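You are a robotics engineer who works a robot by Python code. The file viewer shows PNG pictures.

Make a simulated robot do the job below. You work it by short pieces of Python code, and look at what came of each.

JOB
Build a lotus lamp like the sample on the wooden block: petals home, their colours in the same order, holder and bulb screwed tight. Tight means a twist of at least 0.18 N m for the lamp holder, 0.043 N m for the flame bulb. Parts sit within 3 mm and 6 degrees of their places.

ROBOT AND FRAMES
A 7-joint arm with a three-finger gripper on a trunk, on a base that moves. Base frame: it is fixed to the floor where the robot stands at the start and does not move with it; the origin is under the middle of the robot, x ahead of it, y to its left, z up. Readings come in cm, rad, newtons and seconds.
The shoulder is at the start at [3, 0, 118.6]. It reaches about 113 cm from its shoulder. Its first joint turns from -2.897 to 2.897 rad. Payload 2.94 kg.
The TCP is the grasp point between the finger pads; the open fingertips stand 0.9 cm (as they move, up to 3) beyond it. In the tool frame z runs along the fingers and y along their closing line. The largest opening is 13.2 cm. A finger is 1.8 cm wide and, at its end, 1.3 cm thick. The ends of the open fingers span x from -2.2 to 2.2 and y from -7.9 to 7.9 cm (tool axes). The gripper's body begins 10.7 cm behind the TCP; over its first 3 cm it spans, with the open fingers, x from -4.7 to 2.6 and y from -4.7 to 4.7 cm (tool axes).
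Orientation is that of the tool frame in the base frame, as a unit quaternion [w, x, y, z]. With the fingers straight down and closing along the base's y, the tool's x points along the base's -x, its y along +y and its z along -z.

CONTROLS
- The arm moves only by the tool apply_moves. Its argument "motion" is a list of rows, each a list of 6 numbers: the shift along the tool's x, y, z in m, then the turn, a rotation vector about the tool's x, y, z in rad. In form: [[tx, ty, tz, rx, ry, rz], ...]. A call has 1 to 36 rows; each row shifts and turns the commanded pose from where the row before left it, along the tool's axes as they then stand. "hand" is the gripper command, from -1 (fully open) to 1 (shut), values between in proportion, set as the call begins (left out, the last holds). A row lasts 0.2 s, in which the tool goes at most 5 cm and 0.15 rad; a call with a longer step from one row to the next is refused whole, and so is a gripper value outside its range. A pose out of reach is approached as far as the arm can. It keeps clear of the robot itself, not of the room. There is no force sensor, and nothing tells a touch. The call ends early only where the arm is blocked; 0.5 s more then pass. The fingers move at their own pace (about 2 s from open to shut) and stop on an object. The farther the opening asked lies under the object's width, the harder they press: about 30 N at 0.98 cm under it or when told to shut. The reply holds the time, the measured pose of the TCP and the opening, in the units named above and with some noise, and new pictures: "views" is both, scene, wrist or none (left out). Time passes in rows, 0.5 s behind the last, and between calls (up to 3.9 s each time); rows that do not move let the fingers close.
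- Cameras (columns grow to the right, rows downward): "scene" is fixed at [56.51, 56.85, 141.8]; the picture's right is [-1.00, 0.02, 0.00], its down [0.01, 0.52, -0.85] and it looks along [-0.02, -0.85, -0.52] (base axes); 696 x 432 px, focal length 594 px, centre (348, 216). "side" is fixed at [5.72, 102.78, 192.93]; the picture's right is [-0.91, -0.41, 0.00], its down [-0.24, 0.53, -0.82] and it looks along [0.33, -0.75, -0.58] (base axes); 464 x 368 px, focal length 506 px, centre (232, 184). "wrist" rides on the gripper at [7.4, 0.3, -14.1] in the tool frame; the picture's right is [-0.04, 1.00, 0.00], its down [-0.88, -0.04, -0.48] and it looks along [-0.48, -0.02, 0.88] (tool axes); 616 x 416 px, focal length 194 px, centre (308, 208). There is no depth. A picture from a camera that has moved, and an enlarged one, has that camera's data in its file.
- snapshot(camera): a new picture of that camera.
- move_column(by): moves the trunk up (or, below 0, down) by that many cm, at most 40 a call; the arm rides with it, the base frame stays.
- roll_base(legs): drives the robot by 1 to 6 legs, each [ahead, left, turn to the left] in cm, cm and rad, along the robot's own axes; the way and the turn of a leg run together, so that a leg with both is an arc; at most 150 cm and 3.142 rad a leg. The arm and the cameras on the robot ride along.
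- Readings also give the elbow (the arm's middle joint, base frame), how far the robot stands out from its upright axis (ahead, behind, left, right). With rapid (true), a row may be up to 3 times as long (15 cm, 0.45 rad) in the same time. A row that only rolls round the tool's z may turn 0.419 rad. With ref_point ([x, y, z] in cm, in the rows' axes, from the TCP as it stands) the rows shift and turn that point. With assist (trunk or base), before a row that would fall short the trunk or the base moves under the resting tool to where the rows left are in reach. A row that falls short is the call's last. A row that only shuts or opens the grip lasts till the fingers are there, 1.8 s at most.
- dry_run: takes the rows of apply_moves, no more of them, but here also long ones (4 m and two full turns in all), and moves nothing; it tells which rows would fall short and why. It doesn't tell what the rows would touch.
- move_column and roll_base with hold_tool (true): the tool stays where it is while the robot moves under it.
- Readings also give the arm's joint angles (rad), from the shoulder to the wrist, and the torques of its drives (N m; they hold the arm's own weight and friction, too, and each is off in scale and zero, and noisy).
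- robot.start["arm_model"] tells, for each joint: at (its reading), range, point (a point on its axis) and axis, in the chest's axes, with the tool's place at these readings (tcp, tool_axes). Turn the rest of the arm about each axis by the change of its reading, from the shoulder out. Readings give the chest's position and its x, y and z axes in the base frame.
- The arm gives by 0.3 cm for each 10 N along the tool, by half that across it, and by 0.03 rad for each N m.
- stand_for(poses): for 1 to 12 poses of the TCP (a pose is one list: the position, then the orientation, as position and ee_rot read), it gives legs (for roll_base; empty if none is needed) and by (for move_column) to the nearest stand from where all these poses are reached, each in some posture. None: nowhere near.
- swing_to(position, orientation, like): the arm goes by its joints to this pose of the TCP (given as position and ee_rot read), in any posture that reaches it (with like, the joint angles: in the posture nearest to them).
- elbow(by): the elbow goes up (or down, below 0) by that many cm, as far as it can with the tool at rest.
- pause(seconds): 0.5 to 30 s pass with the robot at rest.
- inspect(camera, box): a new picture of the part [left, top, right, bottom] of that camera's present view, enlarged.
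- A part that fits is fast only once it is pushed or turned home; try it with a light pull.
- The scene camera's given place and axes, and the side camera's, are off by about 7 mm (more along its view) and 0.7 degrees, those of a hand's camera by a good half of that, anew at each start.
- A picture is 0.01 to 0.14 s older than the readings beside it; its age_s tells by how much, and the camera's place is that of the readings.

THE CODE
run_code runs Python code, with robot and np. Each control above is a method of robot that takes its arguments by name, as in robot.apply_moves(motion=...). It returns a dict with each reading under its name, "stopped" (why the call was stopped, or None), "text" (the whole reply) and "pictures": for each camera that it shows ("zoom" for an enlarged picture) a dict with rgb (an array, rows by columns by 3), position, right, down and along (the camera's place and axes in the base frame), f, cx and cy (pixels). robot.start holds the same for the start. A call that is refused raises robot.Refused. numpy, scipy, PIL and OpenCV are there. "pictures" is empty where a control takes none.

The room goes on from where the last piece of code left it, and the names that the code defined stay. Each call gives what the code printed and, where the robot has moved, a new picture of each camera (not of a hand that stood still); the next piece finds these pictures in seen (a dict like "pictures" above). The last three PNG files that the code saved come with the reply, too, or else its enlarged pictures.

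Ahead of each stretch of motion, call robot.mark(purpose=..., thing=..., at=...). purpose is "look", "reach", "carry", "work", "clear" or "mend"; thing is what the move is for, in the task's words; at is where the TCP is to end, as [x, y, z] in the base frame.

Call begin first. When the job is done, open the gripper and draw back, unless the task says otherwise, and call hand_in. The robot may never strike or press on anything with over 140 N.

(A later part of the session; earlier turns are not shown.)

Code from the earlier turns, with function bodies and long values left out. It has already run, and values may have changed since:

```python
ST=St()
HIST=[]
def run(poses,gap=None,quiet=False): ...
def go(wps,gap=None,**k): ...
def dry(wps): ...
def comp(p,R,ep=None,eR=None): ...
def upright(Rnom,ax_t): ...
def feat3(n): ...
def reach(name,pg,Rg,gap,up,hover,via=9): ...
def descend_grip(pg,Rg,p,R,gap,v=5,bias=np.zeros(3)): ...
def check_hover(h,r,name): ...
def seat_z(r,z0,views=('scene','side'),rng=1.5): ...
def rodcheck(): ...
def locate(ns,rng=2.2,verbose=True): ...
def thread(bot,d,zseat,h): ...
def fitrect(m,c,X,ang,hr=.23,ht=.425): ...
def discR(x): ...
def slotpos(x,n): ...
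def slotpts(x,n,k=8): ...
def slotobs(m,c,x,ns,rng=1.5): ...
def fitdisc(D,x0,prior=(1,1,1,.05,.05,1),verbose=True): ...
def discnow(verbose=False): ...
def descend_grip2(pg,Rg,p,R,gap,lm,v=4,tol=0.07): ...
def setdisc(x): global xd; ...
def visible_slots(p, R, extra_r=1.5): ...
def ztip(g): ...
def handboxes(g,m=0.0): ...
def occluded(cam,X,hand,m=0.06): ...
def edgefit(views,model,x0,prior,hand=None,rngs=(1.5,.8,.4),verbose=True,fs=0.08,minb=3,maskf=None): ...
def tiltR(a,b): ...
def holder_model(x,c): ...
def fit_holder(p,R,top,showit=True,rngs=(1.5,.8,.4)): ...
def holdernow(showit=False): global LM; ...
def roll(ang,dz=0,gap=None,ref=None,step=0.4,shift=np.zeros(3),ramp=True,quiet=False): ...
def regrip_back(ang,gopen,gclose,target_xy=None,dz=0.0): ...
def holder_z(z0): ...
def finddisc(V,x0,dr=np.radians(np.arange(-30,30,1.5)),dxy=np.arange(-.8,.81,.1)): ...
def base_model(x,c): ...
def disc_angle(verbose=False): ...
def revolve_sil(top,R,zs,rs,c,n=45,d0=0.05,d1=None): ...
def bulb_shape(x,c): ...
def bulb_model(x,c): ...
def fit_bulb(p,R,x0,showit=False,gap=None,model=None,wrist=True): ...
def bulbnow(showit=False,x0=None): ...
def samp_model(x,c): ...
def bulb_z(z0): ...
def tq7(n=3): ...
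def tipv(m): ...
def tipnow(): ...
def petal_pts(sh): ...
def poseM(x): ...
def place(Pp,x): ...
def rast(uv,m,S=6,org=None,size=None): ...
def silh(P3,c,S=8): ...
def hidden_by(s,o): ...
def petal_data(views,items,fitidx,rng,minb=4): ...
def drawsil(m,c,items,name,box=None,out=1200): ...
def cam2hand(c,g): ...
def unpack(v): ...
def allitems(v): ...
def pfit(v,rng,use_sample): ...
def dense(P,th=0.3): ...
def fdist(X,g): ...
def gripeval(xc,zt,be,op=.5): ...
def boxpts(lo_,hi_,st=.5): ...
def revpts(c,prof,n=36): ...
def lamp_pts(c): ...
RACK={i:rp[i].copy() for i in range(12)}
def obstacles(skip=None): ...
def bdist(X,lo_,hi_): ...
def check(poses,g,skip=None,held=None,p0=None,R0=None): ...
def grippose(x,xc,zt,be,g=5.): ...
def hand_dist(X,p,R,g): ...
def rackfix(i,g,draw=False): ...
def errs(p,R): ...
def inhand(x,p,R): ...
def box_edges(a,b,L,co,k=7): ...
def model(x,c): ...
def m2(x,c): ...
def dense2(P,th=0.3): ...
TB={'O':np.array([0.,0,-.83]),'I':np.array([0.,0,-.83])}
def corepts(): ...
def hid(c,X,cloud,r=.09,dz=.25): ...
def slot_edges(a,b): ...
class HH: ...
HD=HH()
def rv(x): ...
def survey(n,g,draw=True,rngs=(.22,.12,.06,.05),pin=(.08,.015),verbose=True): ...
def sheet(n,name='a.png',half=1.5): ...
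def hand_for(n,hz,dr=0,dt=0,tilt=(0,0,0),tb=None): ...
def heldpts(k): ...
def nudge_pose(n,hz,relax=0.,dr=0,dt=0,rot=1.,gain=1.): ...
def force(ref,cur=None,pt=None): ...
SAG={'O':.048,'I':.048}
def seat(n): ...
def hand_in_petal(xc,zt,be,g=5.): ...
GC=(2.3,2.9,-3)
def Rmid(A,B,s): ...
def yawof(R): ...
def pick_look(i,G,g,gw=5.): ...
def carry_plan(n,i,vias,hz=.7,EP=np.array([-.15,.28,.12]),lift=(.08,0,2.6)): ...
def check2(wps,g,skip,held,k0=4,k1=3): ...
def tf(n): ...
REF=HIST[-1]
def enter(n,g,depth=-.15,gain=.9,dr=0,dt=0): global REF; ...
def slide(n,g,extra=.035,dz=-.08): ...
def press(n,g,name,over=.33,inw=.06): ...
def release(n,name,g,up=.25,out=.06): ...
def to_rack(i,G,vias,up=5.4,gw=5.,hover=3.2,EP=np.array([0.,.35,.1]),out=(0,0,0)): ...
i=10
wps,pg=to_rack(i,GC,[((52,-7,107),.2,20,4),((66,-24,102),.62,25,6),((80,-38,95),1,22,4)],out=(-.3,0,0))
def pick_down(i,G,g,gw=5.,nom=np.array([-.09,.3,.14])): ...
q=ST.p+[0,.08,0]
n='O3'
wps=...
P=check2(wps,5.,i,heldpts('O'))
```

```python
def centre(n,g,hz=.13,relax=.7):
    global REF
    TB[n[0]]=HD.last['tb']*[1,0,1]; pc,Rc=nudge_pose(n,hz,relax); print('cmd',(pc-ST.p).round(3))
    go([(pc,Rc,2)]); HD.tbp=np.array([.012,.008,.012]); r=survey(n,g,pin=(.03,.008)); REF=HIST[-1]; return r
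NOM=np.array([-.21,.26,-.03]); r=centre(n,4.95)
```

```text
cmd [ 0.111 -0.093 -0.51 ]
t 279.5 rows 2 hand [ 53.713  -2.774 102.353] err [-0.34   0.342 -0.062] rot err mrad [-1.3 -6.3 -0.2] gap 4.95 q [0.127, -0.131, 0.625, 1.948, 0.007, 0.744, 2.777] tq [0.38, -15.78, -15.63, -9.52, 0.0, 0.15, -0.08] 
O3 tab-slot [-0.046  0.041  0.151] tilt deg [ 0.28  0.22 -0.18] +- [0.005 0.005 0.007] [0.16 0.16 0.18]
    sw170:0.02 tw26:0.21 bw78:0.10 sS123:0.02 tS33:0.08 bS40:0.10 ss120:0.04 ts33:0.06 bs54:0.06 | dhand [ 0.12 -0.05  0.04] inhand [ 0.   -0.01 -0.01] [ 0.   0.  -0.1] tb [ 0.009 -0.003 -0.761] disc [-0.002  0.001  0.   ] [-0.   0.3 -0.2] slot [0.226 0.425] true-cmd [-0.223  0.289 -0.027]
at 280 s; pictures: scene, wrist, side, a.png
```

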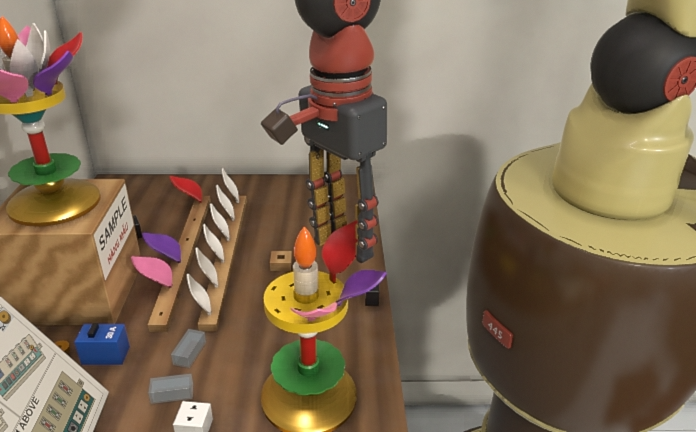

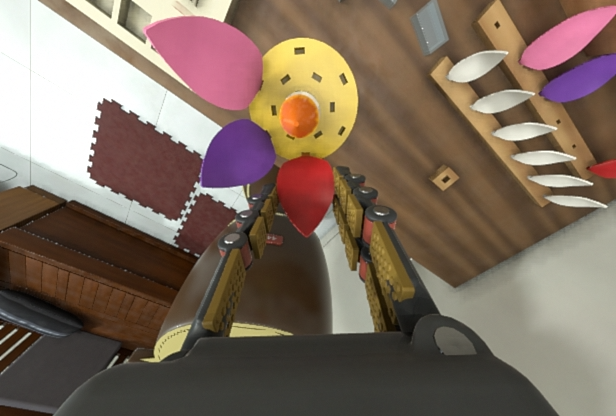

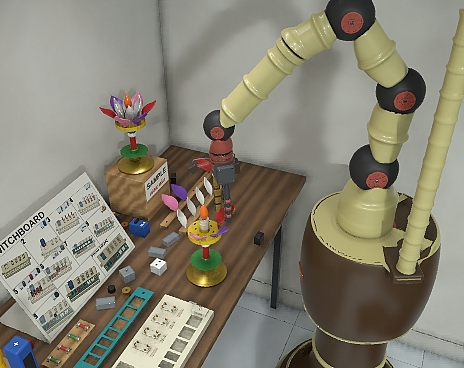

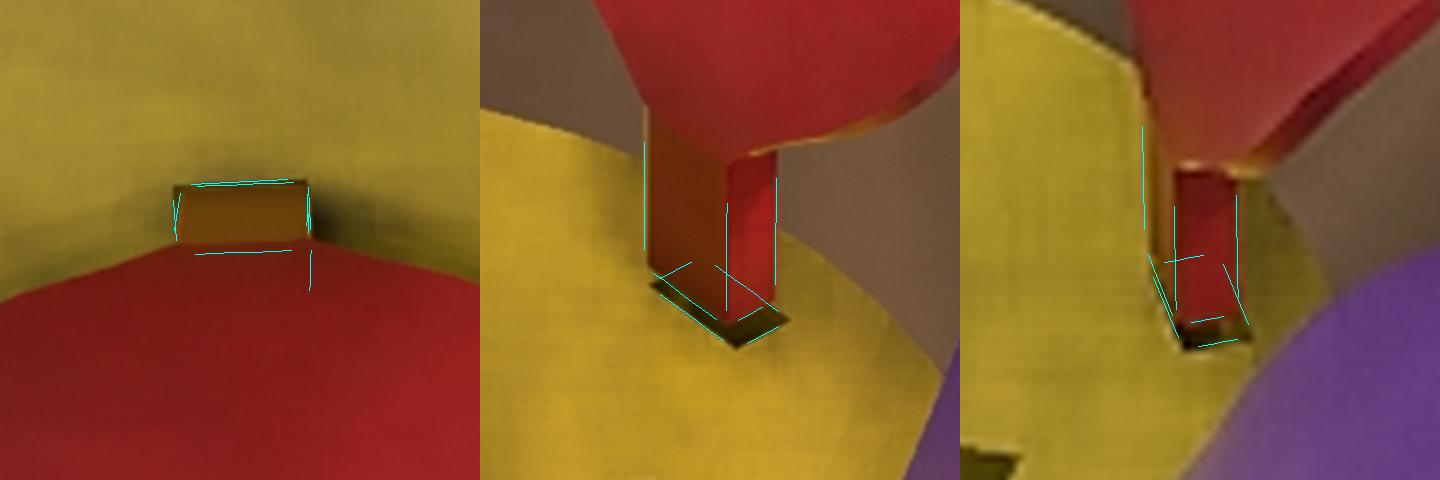

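```python
r,F=enter(n,4.95,gain=.75)
```

```text
cmd [-0.047  0.002 -0.301]
t 280.3 rows 3 hand [ 53.728  -2.969 102.198] err [-0.278  0.146  0.084] rot err mrad [-1.7 -4.3  2.7] gap 4.95 q [0.127, -0.129, 0.628, 1.95, 0.005, 0.738, 2.777] tq [-0.13, -15.91, -15.53, -9.02, -0.08, 0.04, 0.01] 
O3 tab-slot [ 0.034  0.032 -0.086] tilt deg [ 0.47  0.16 -0.13] +- [0.005 0.007 0.013] [0.17 0.19 0.18]
    sw176:0.02 tw14:0.15 bw78:0.08 sS124:0.02 tS21:0.09 bS40:0.06 ss125:0.04 ts19:0.01 bs53:0.06 | dhand [ 0.04  0.12 -0.04] inhand [-0.01  0.01  0.01] [-0.2 -0.   0. ] tb [ 0.021 -0.    -0.755] disc [-0.002  0.005  0.004] [0.2 0.2 0. ] slot [0.226 0.425] true-cmd [-0.235  0.271  0.042]
force r,t,z [-0.1  0.  -0.5]
at 280 s; pictures: scene, wrist, side, a.png
```

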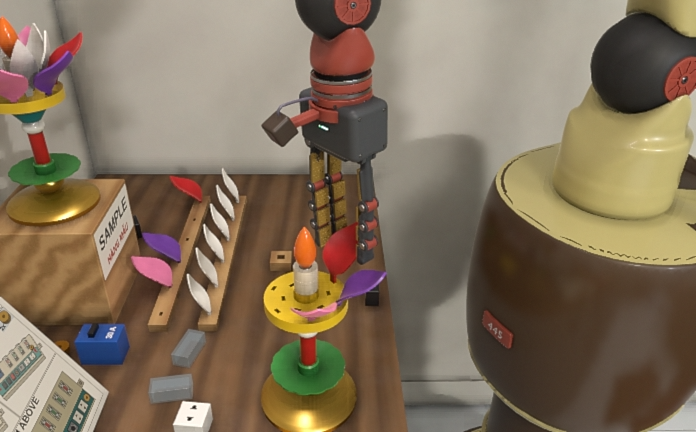

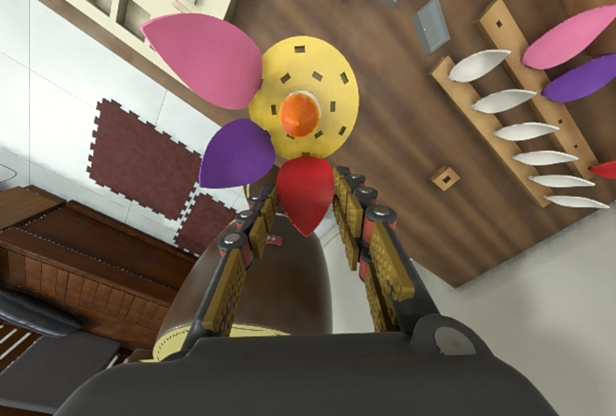

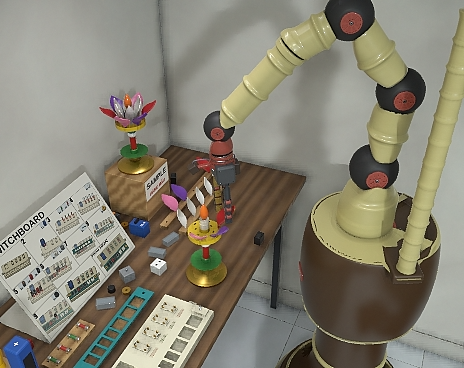

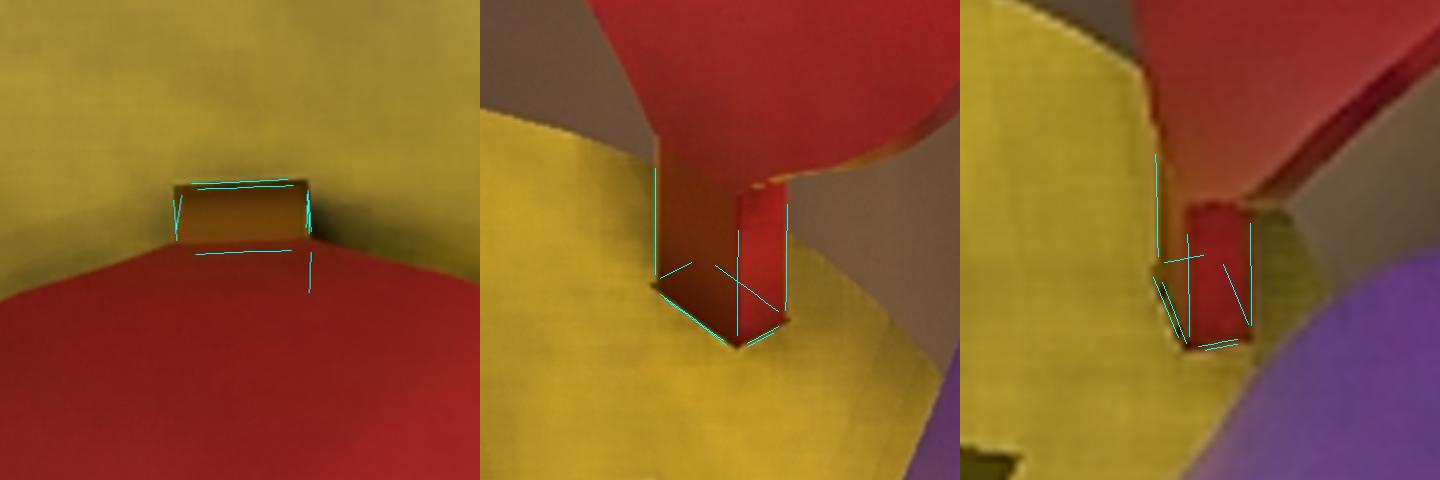

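```python
r,F=press(n,4.95,'red',inw=.05)
```

```text
force r,t,z [-0.1  0.  -0.5]
t 281.4 rows 5 hand [ 53.735  -2.786 101.367] err [-0.31   0.266  0.497] rot err mrad [ 0.7 -8.9  1.3] gap 4.95 q [0.126, -0.117, 0.641, 1.948, 0.007, 0.714, 2.777] tq [0.61, -12.43, -12.72, -8.17, 0.11, -0.48, -0.08] 
O3 tab-slot [-0.038  0.    -0.982] tilt deg [ 0.59  0.4  -0.06] +- [0.017 0.019 0.014] [0.23 0.21 0.21]
    sw174:0.01 bw77:0.08 sS122:0.02 bS40:0.07 ss118:0.04 bs46:0.05 | dhand [ 0.04 -0.01 -0.13] inhand [ 0.    0.   -0.01] [-0.1  0.  -0.1] tb [ 0.012  0.    -0.755] disc [-0.    -0.002 -0.002] [ 0.3 -0.4  0.3] slot [0.226 0.425] true-cmd [-0.274  0.254  0.366]
force r,t,z [-2.2  0.4 -9. ]
at 281 s; pictures: scene, wrist, side, a.png
```

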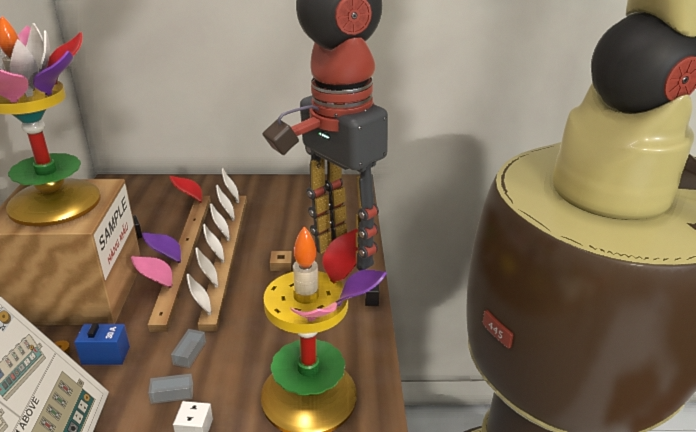

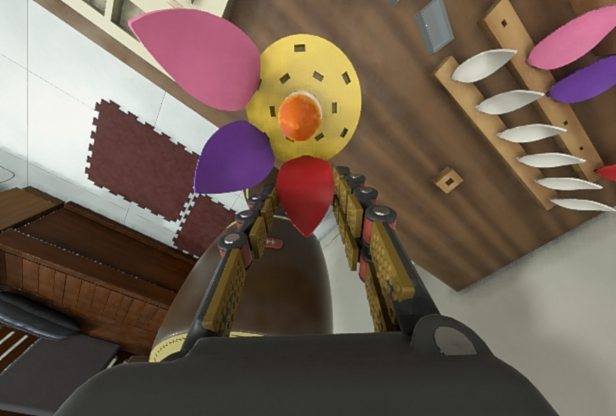

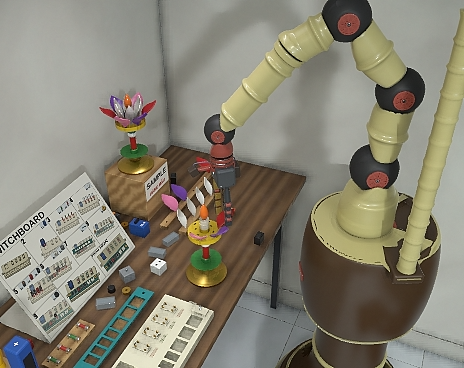

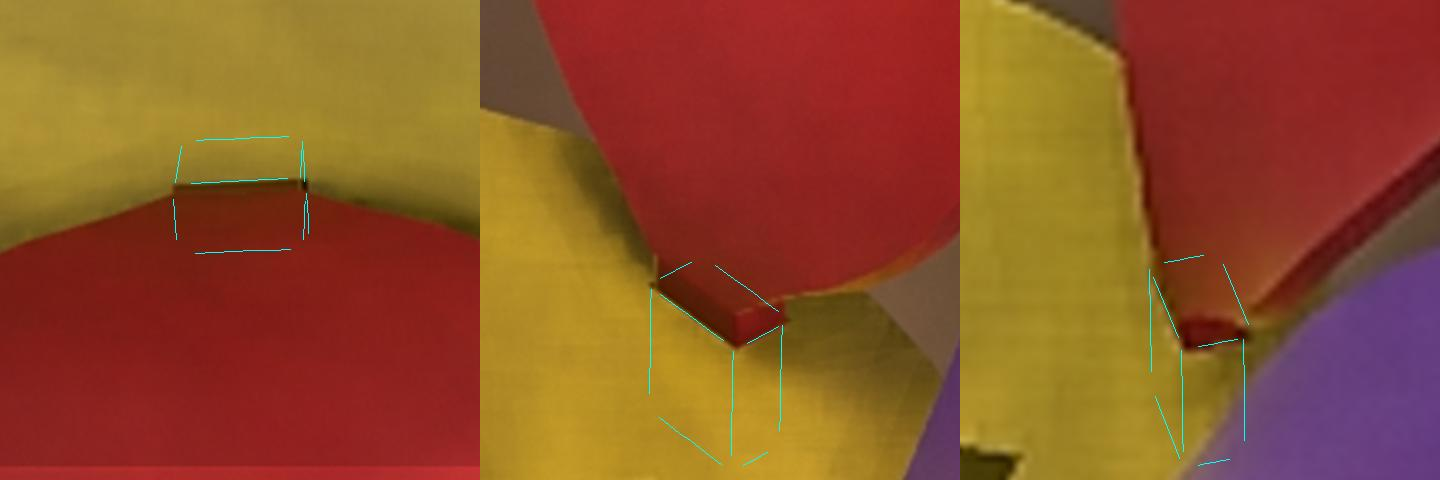

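```python
r=release(n,'red',5.45)
i=7; wps,pg=to_rack(i,GC,[((58,-10,106),.25,20,4),((78.5,-20,97),1,24,5)],out=(-.2,-.2,0),EP=np.array([-.05,.3,.1]))
P=check2(wps,5.45,i,None,2,0); dry(wps)
```

```text
t 282.3 rows 2 hand [ 53.707  -2.664 101.119] err [-0.292  0.426 -0.   ] rot err mrad [-0.2 -0.1  1.9] gap 5.51 q [0.126, -0.115, 0.641, 1.948, 0.01, 0.719, 2.773] tq [0.33, -16.0, -15.56, -9.08, -0.09, 0.24, -0.07] 
O3 tab-slot [-0.029  0.002 -0.977] tilt deg [0.66 3.7  0.26] +- [0.017 0.019 0.015] [0.23 0.22 0.2 ]
    sw174:0.01 bw95:0.06 sS123:0.03 bS48:0.06 ss124:0.04 bs53:0.05 | dhand [-0.01 -0.11 -0.03] inhand [ 0.06 -0.09 -0.05] [-0.7  1.  -0.4] tb [ 0.012 -0.    -0.755] disc [-0.001 -0.001 -0.001] [-0.   0.   0.3] slot [0.226 0.425] true-cmd [-0.297  0.321 -0.034]
clear (fingers, body, held) {'sample': [3.76, -0.31], 'block': [1.46, 1.54], 'rack': [1.65, 8.93], 'own': [1.34, 8.8], 'O3': [2.07, 9.0]}
26 every row is in reach
at 282 s; pictures: scene, wrist, side, a.png
```

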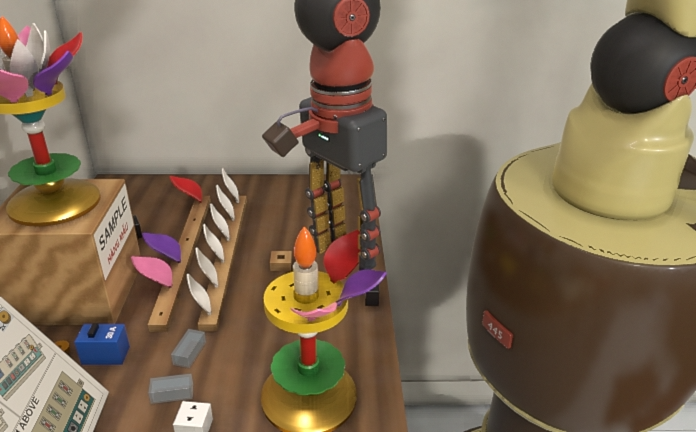

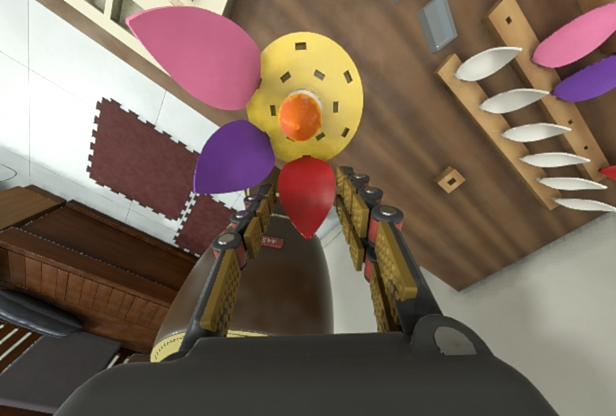

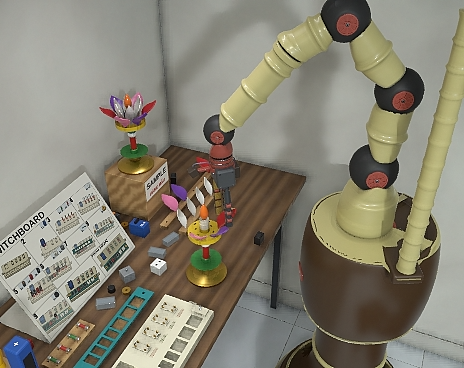

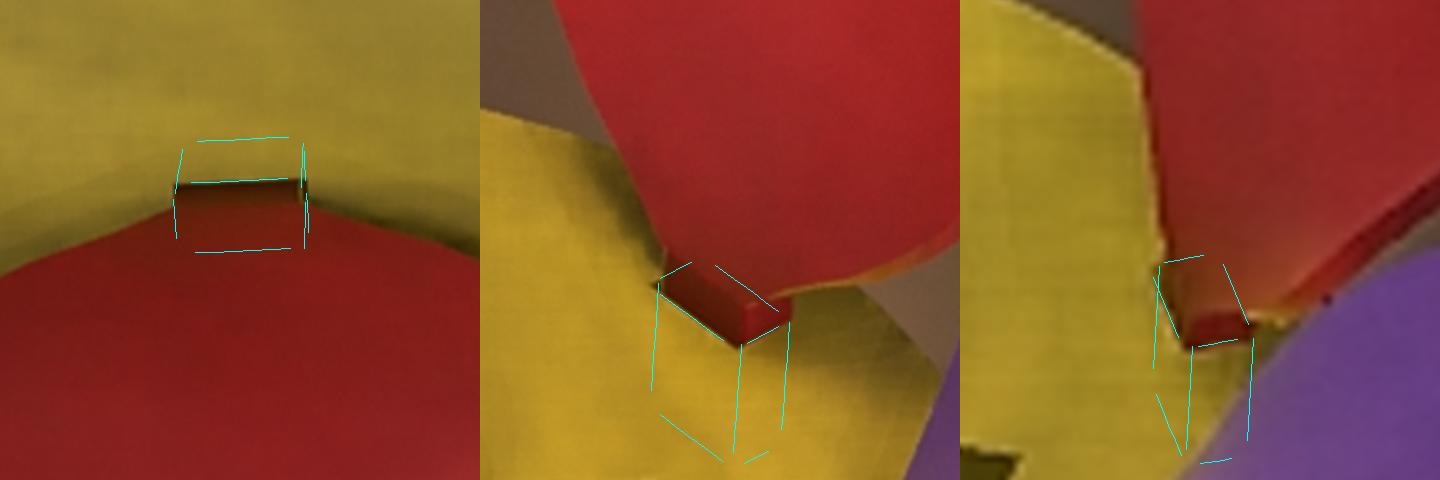

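```python
SAG['O']=.055; TB['O']=np.array([0.01,0,-.755])
G7=(2.35,2.9,-5.5)
wps,pg=to_rack(i,G7,[((58,-10,106),.25,20,4),((76.5,-20.5,95.5),1,24,4)],out=(-.2,-.2,0),EP=np.array([-.05,.3,.1]),hover=3.0)
wps[-2]=(wps[-2][0]+[-2.3,0,-.3],)+wps[-2][1:]
P=check2(wps,5.45,i,None,2,0); dry(wps)
pgg,Rgg=grippose(RACK[i],*G7); check([(pgg,Rgg)],5.45,i,None,pgg+[0,0,3],Rgg)
```

```text
clear (fingers, body, held) {'sample': [4.15, 1.65], 'block': [1.62, 1.91], 'rack': [1.51, 8.48], 'own': [1.23, 8.71], 'O3': [2.11, 9.0]}
26 every row is in reach
clear (fingers, body, held) {'sample': [9.0, 2.08], 'block': [1.65, 1.49], 'rack': [0.18, 6.27], 'own': [0.22, 5.83]}
at 282 s; pictures: scene, wrist, side
```

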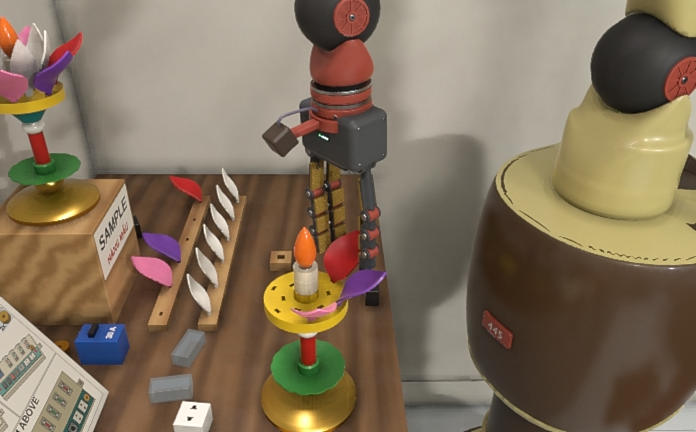

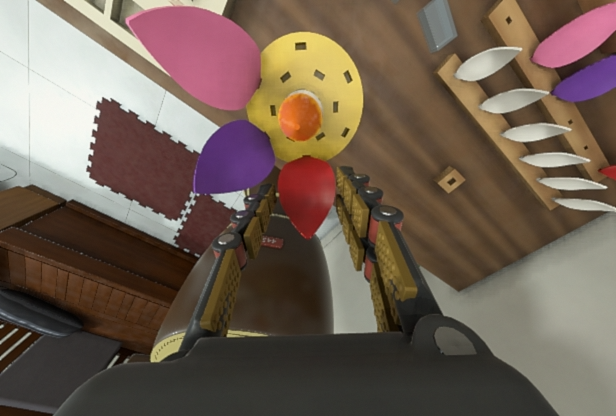

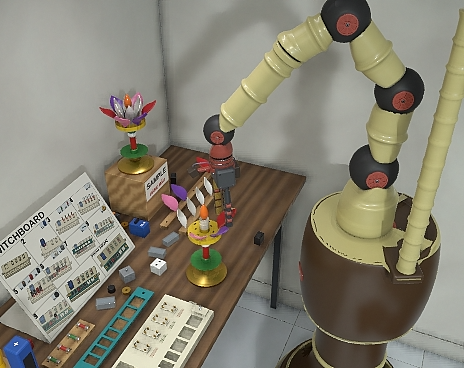

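```python
robot.mark(purpose='reach',thing='pink petal',at=[float(x) for x in pg])
run(P); x=pick_down(i,G7,5.5,nom=np.array([-.09,.28,.18]))
```

```text
t 288.4 rows 26 hand [ 84.159 -21.147  87.786] err [-0.121  0.348  0.093] rot err mrad [-2.6 -3.5  3.3] gap 5.51 q [0.525, 0.637, 0.508, 1.23, -0.017, 0.726, -0.061] tq [0.3, -34.76, -20.39, -10.3, -0.04, -0.05, 0.04] 
petal 7 shift [-0.076  0.054 -0.022  0.004  0.001 -0.003] 101 0.25
e [-0.04  0.29  0.11] correction [ 0.04 -0.02 -3.05]
t 289.5 rows 4 hand [ 83.998 -21.156  84.86 ] err [-0.32   0.36   0.218] rot err mrad [-8.2 -3.9 -0.4] gap 5.51 q [0.525, 0.679, 0.522, 1.213, -0.017, 0.689, -0.051] tq [0.4, -35.71, -20.94, -10.07, 0.02, -0.1, -0.08] 
petal 7 shift [-0.126  0.045  0.07   0.005  0.    -0.009] 95 0.19
fingertip in petal frame [2.244 0.024 2.891] [ 0.433 -0.036 -0.166]
at 290 s; pictures: scene, wrist, side, b.png
```

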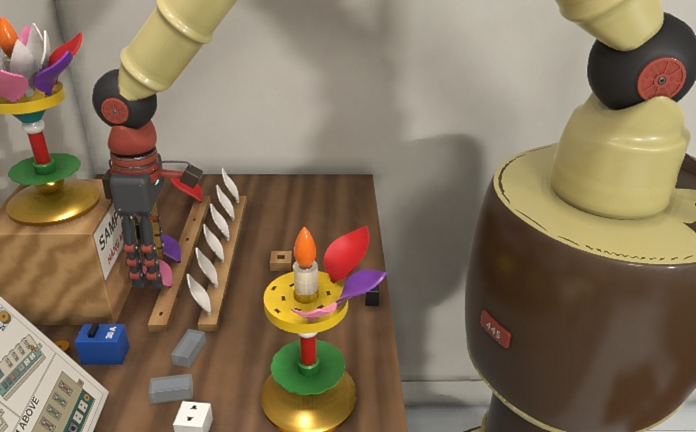

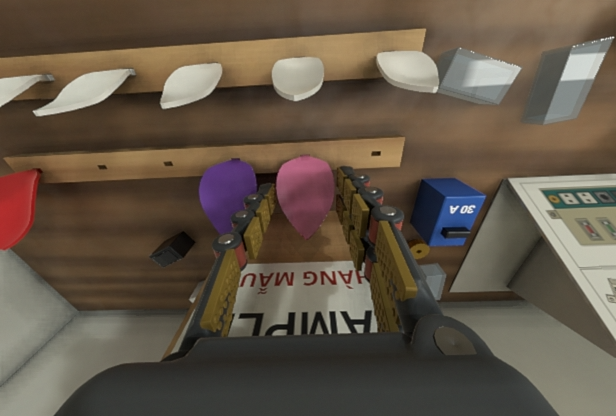

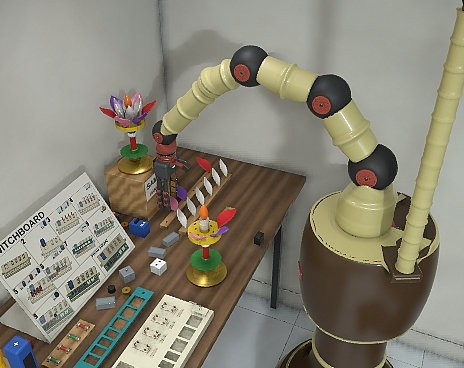

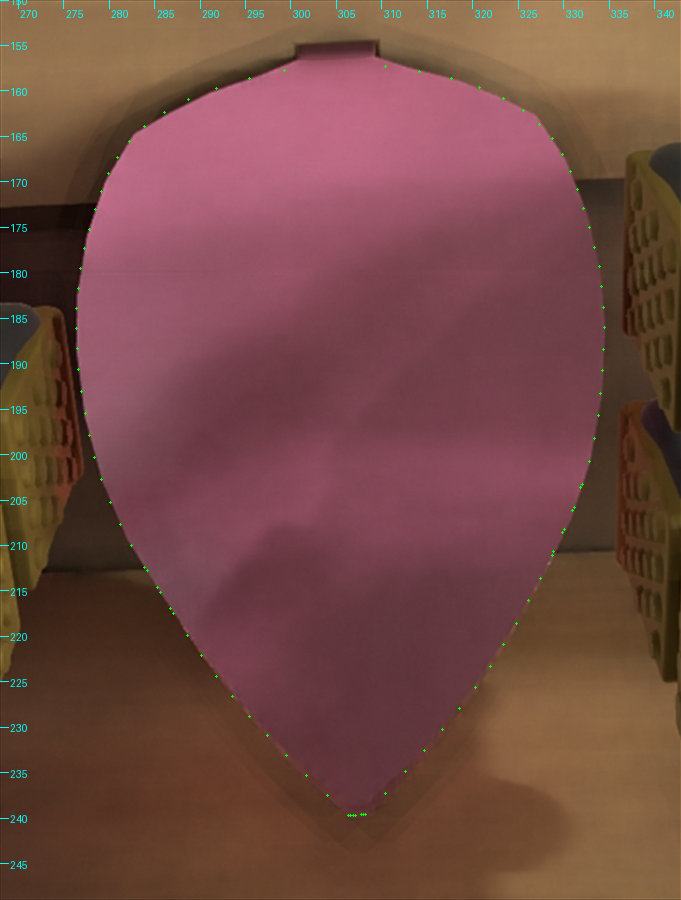

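```python
q=ST.p+[.07,0,0]; run([(q,ST.R)]*3,4.35); x=pick_look(i,G7,4.9)
n='O4'
wps=carry_plan(n,i,[((80.3,-19.5,93.5),0,.03,12,3),((73,-14.5,100),0,.45,20,4),((1.5,-3,4.2),1,1,16,3)],EP=np.array([-.15,.2,.03]),lift=(.08,0,2.3))
P=check2(wps,5.,i,heldpts('O'),3,1); dry(wps)
P2=[hand_for(n,z) for z in (1,-1)]; check(P2[1:],5.5,None,None,*P2[0])
```

```text
t 290.9 rows 3 hand [ 84.238 -21.222  84.847] err [-0.15   0.294  0.205] rot err mrad [-9.5 -6.   1.1] gap 4.96 q [0.525, 0.682, 0.518, 1.208, -0.019, 0.693, -0.049] tq [-0.26, -34.68, -19.87, -9.33, 0.16, 0.17, -0.03] 
petal 7 shift [-0.039 -0.01  -0.001  0.004  0.    -0.007] 76 0.26
fingertip in petal frame [2.397 0.005 2.96 ] [ 0.438 -0.157 -0.182]
end [ 59.93  -5.16 102.82] yaw -0.01 -1.4
clear (fingers, body, held) {'lamp': [3.69, 5.64, 1.46], 'sample': [6.54, 2.67, 6.79], 'block': [3.9, 4.7, 3.52], 'rack': [3.73, 9.0, 1.46], 'O3': [1.77, 8.98, 1.82]}
19 every row is in reach
clear (fingers, body, held) {'lamp': [2.55, 3.85], 'O3': [0.3, 6.66]}
at 291 s; pictures: scene, wrist, side, b.png
```

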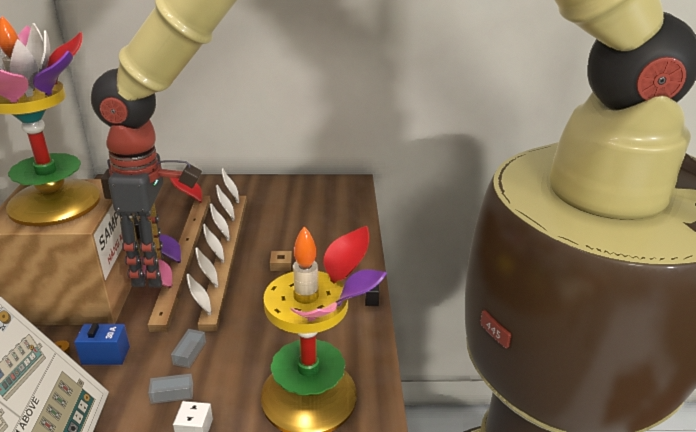

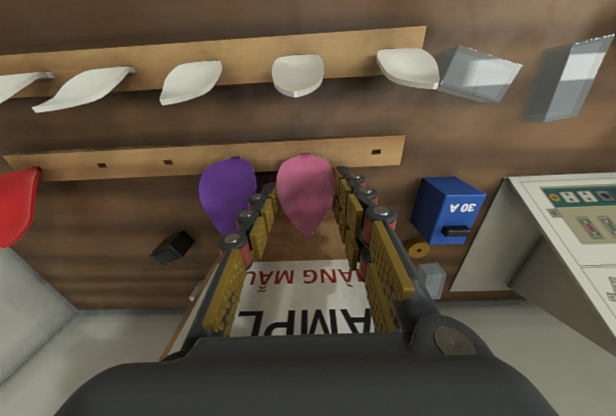

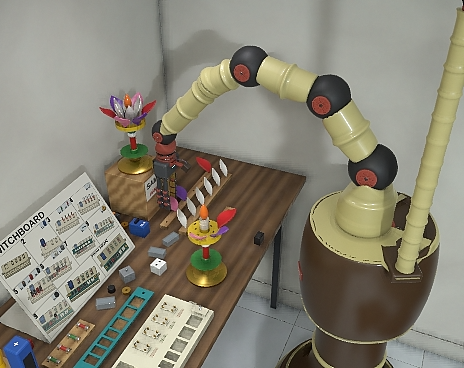

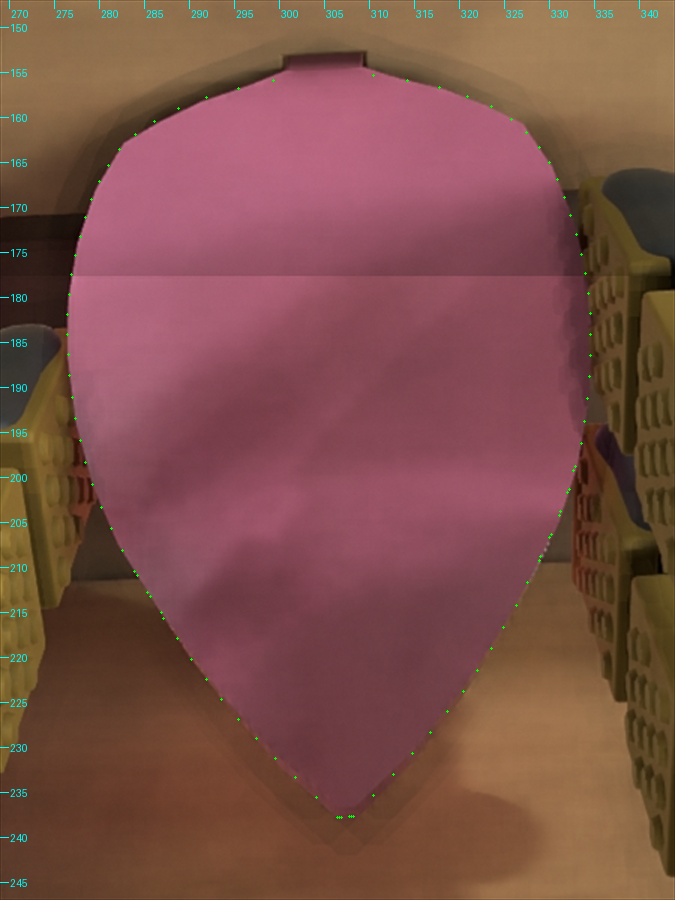

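```python
check(P[:5],5.,i,heldpts('O'))
robot.mark(purpose='carry',thing='pink petal',at=[float(x) for x in hand_for(n,-1)[0]])
run(P); del RACK[i]
HD.tbp=np.array([.02,.01,.02]); r=survey(n,4.96,tr=.1)
```

```text
clear (fingers, body, held) {'sample': [4.65, 1.81, 6.79], 'block': [1.44, 1.54, 0.96], 'rack': [0.22, 6.77, 0.14]}
t 295.7 rows 19 hand [ 59.827  -4.702 102.865] err [-0.102  0.461  0.048] rot err mrad [-1.7 -4.1 -0.2] gap 4.96 q [0.147, -0.047, 0.616, 1.834, -0.145, 0.761, 1.813] tq [0.79, -18.09, -16.94, -10.04, -0.23, -0.04, -0.02] 
O4 tab-slot [-0.178  0.101  0.68 ] tilt deg [ 0.32 -0.95  0.1 ] +- [0.01  0.004 0.027] [0.22 0.3  0.25]
    sw132:0.02 tw26:0.04 bw77:0.11 sS115:0.03 bS81:0.07 ss116:0.04 ts7:0.03 bs73:0.06 | dhand [-0.02 -0.02 -0.05] inhand [-0.04  0.01 -0.02] [-0.2 -0.8 -0.2] tb [ 0.008  0.001 -0.764] disc [ 0.001 -0.007 -0.007] [ 0.2 -0.7  0.4] slot [0.226 0.425] true-cmd [-0.122  0.438 -0.005]
at 296 s; pictures: scene, wrist, side, a.png
```

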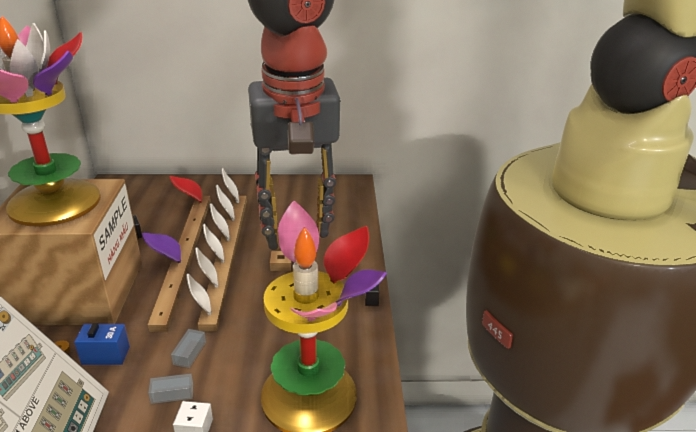

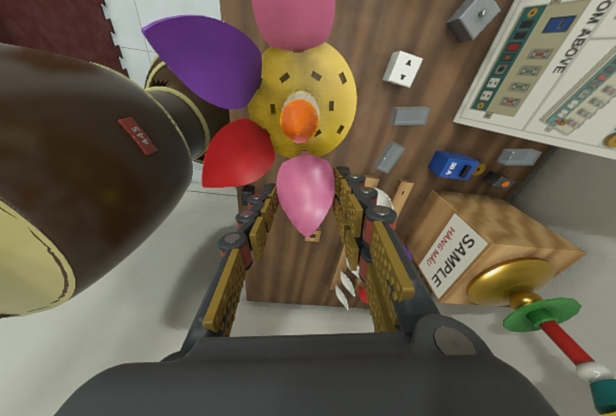

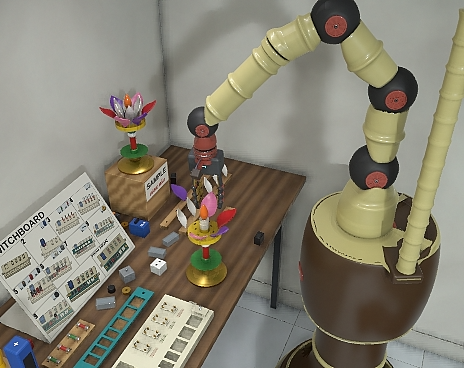

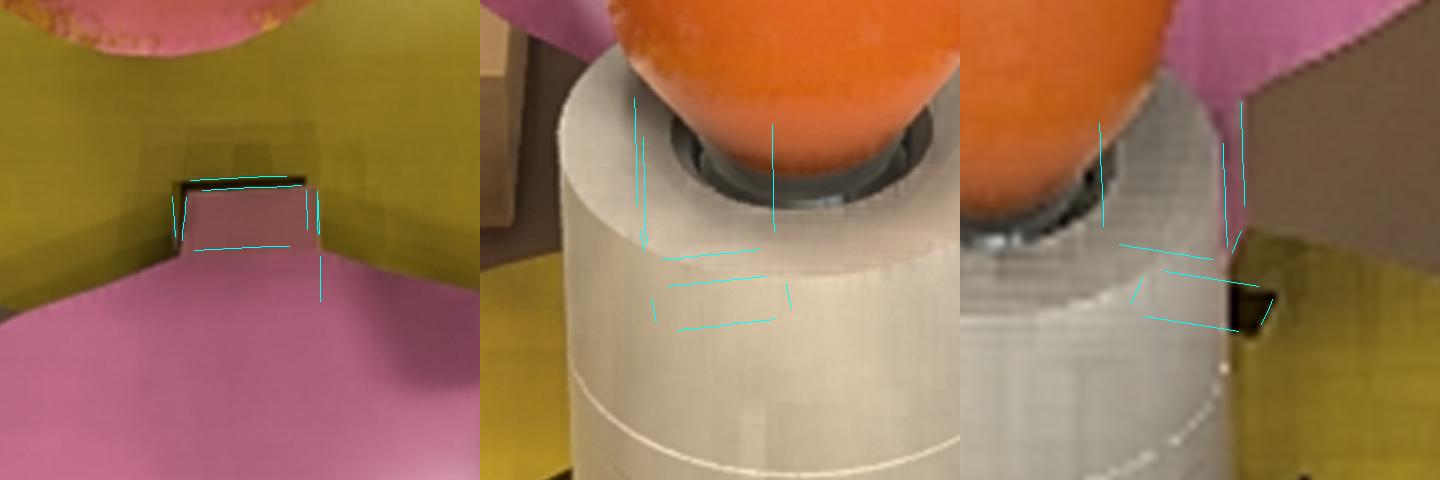

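```python
NOM=np.array([-.19,.3,0.]); r=centre(n,4.96,hz=.15,relax=.7)
```

```text
cmd [ 0.026 -0.193 -0.569]
t 296.5 rows 2 hand [ 59.694  -4.89  102.499] err [-0.26   0.465  0.252] rot err mrad [-0.4 -0.9  0.4] gap 4.96 q [0.164, -0.042, 0.62, 1.834, -0.119, 0.752, 1.778] tq [0.36, -18.93, -16.79, -9.85, -0.13, 0.0, 0.05] 
O4 tab-slot [ 0.021 -0.004  0.194] tilt deg [-0.23 -0.16  0.15] +- [0.007 0.004 0.015] [0.18 0.23 0.21]
    sw143:0.01 tw26:0.03 bw78:0.10 sS115:0.03 bS79:0.06 ss113:0.04 ts18:0.01 bs69:0.07 | dhand [ 0.12 -0.14 -0.21] inhand [ 0. -0. -0.] [ 0.  -0.2 -0.1] tb [ 0.006  0.002 -0.763] disc [ 0.001 -0.001 -0.002] [ 0.1 -0.8  0.6] slot [0.226 0.425] true-cmd [-0.14   0.322  0.043]
at 297 s; pictures: scene, wrist, side, a.png
```

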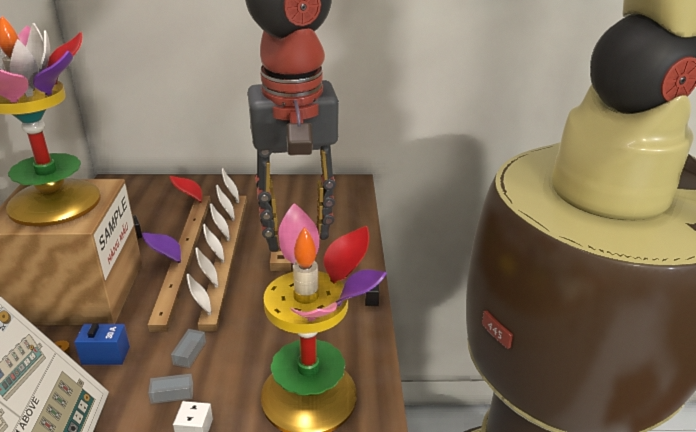

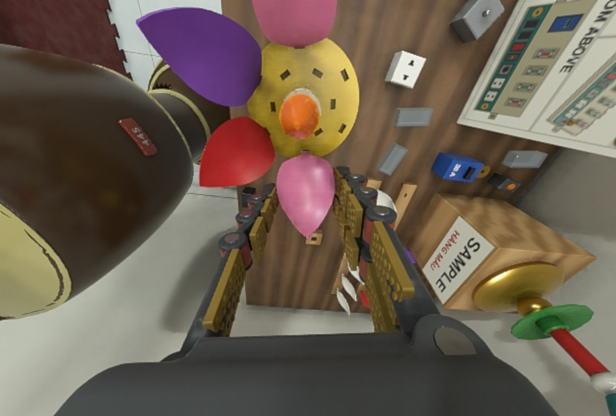

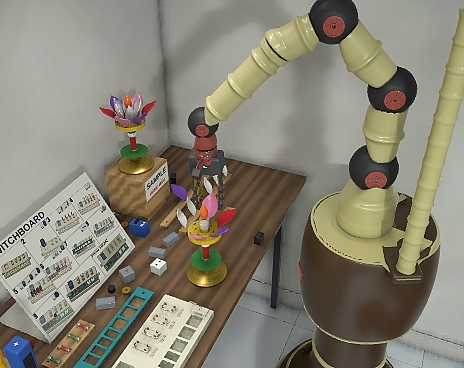

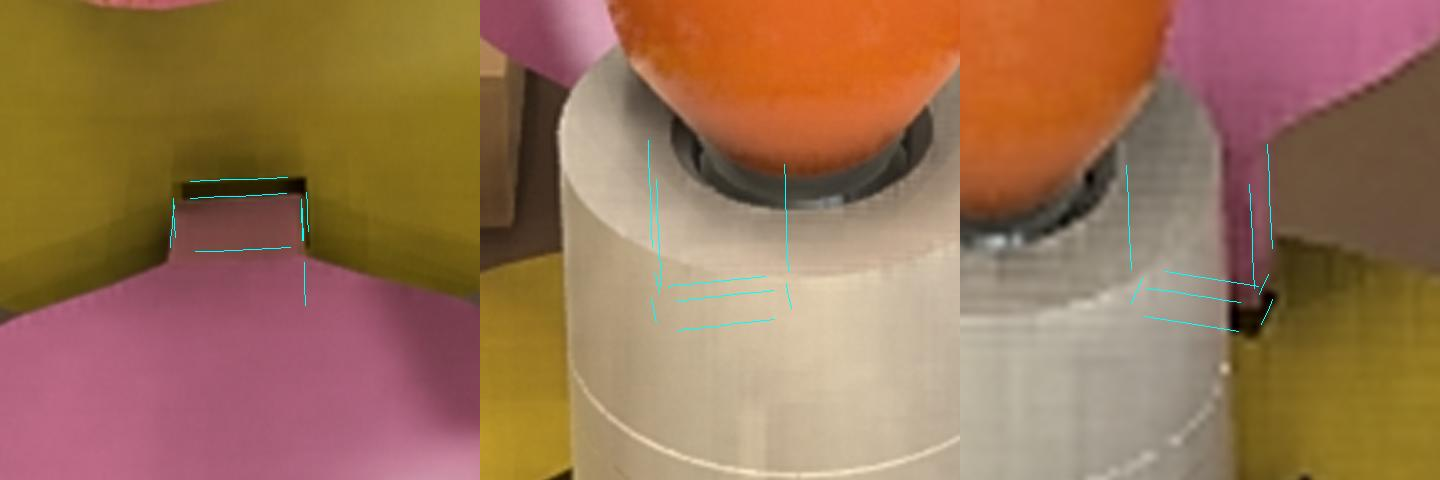

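```python
r,F=enter(n,4.96,depth=-.18,gain=.9)
if r[2]<-.08: r,F=press(n,4.96,'pink',inw=.05)
```

```text
cmd [-0.     0.019 -0.374]
t 297.5 rows 3 hand [ 59.609  -5.016 102.007] err [-0.345  0.32   0.134] rot err mrad [-0.1 -1.5  0. ] gap 4.96 q [0.164, -0.038, 0.625, 1.836, -0.12, 0.742, 1.782] tq [-0.63, -18.75, -16.88, -9.9, -0.19, 0.36, -0.12] 
O4 tab-slot [ 0.034 -0.03  -0.233] tilt deg [-0.17 -0.28  0.04] +- [0.017 0.006 0.014] [0.23 0.27 0.26]
    sw142:0.02 tw10:0.08 bw79:0.11 sS115:0.03 bS83:0.05 ss113:0.04 ts10:0.04 bs65:0.07 | dhand [ 0.17 -0.02 -0.14] inhand [-0.01  0.    0.  ] [ 0.  -0.1  0.1] tb [ 0.009  0.001 -0.764] disc [ 0.    -0.001 -0.002] [ 0.2 -0.6  0.4] slot [0.226 0.425] true-cmd [-0.176  0.295 -0.005]
force r,t,z [-0.3 -1.   1. ]
force r,t,z [-0.3 -1.   1. ]
t 298.7 rows 5 hand [ 59.672  -5.035 101.174] err [-0.305  0.227  0.399] rot err mrad [ 1.5 -2.  -0.4] gap 4.96 q [0.164, -0.03, 0.634, 1.834, -0.12, 0.724, 1.784] tq [-0.59, -16.2, -13.43, -7.38, 0.01, 0.22, -0.05] 
O4 tab-slot [-0.023  0.008 -0.987] tilt deg [-0.03 -0.2   0.09] +- [0.024 0.023 0.017] [0.4  0.34 0.34]
    sw139:0.01 bw78:0.11 sS115:0.03 bS83:0.05 ss112:0.04 bs66:0.05 | dhand [ 0.13  0.05 -0.06] inhand [-0.01  0.01  0.  ] [-0.1  0.   0. ] tb [ 0.008 -0.    -0.764] disc [ 0.    -0.    -0.002] [ 0.6 -0.5  0.3] slot [0.226 0.426] true-cmd [-0.18   0.277  0.335]
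force r,t,z [-1.  -1.  -6.1]
at 299 s; pictures: scene, wrist, side, a.png
```

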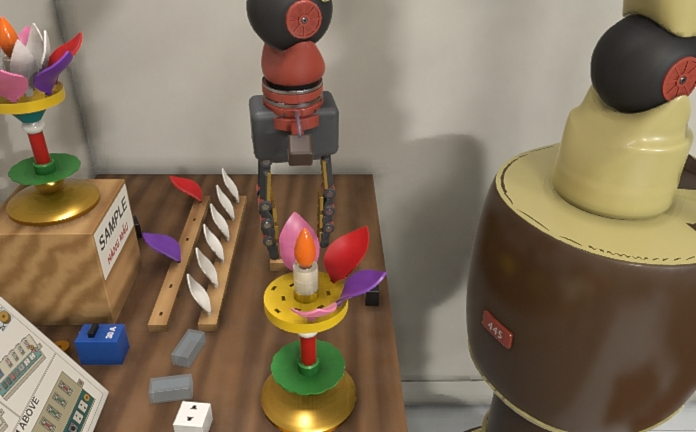

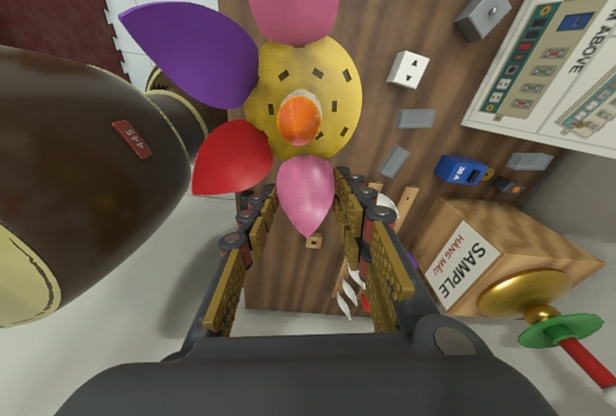

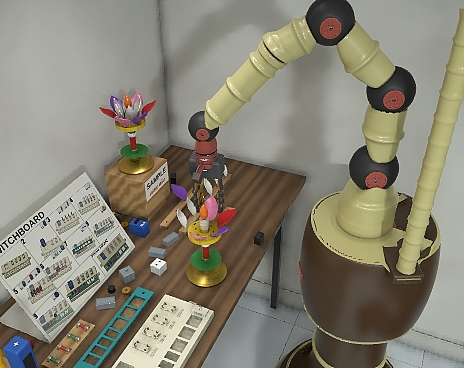

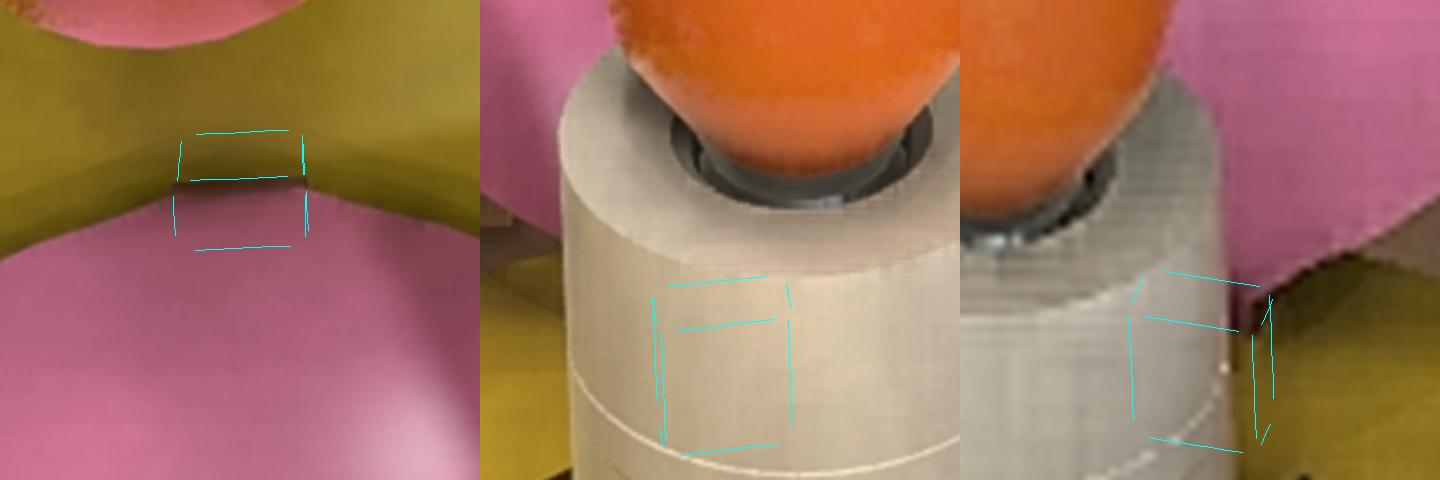

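```python
r=release(n,'pink',5.45)
i=8; G8=(2.33,2.9,-4.5)
wps,pg=to_rack(i,G8,[((66,-13,105),.3,20,4),((77,-26,95.5),1,24,4)],out=(0,-.3,0),EP=np.array([-.05,.3,.1]),hover=3.0)
wps[-2]=(wps[-2][0]+[-2.,0,-.3],)+wps[-2][1:]
P=check2(wps,5.45,i,None,2,0); dry(wps)
```

```text
t 299.6 rows 2 hand [ 59.545  -4.988 101.317] err [-0.442  0.333  0.291] rot err mrad [ 0.5 -6.7 -0.3] gap 5.5 q [0.166, -0.035, 0.634, 1.84, -0.122, 0.723, 1.782] tq [0.1, -18.28, -16.8, -10.16, -0.28, 0.12, 0.02] 
O4 tab-slot [-0.03  -0.02  -0.971] tilt deg [ 1.31  3.43 -0.38] +- [0.027 0.025 0.021] [0.45 0.37 0.34]
    sw139:0.01 bw94:0.09 sS115:0.03 bS99:0.05 ss113:0.05 bs70:0.06 | dhand [ 0.07 -0.12 -0.15] inhand [ 0.13 -0.08 -0.18] [-1.4  0.3  0.5] tb [ 0.008  0.    -0.764] disc [ 0.    -0.001 -0.002] [ 0.1 -0.8  0.4] slot [0.226 0.426] true-cmd [-0.369  0.21   0.139]
clear (fingers, body, held) {'sample': [3.87, 2.32], 'block': [1.63, 1.8], 'rack': [3.72, 8.6], 'own': [1.22, 8.66], 'O4': [1.88, 9.0]}
19 every row is in reach
at 300 s; pictures: scene, wrist, side, a.png
```

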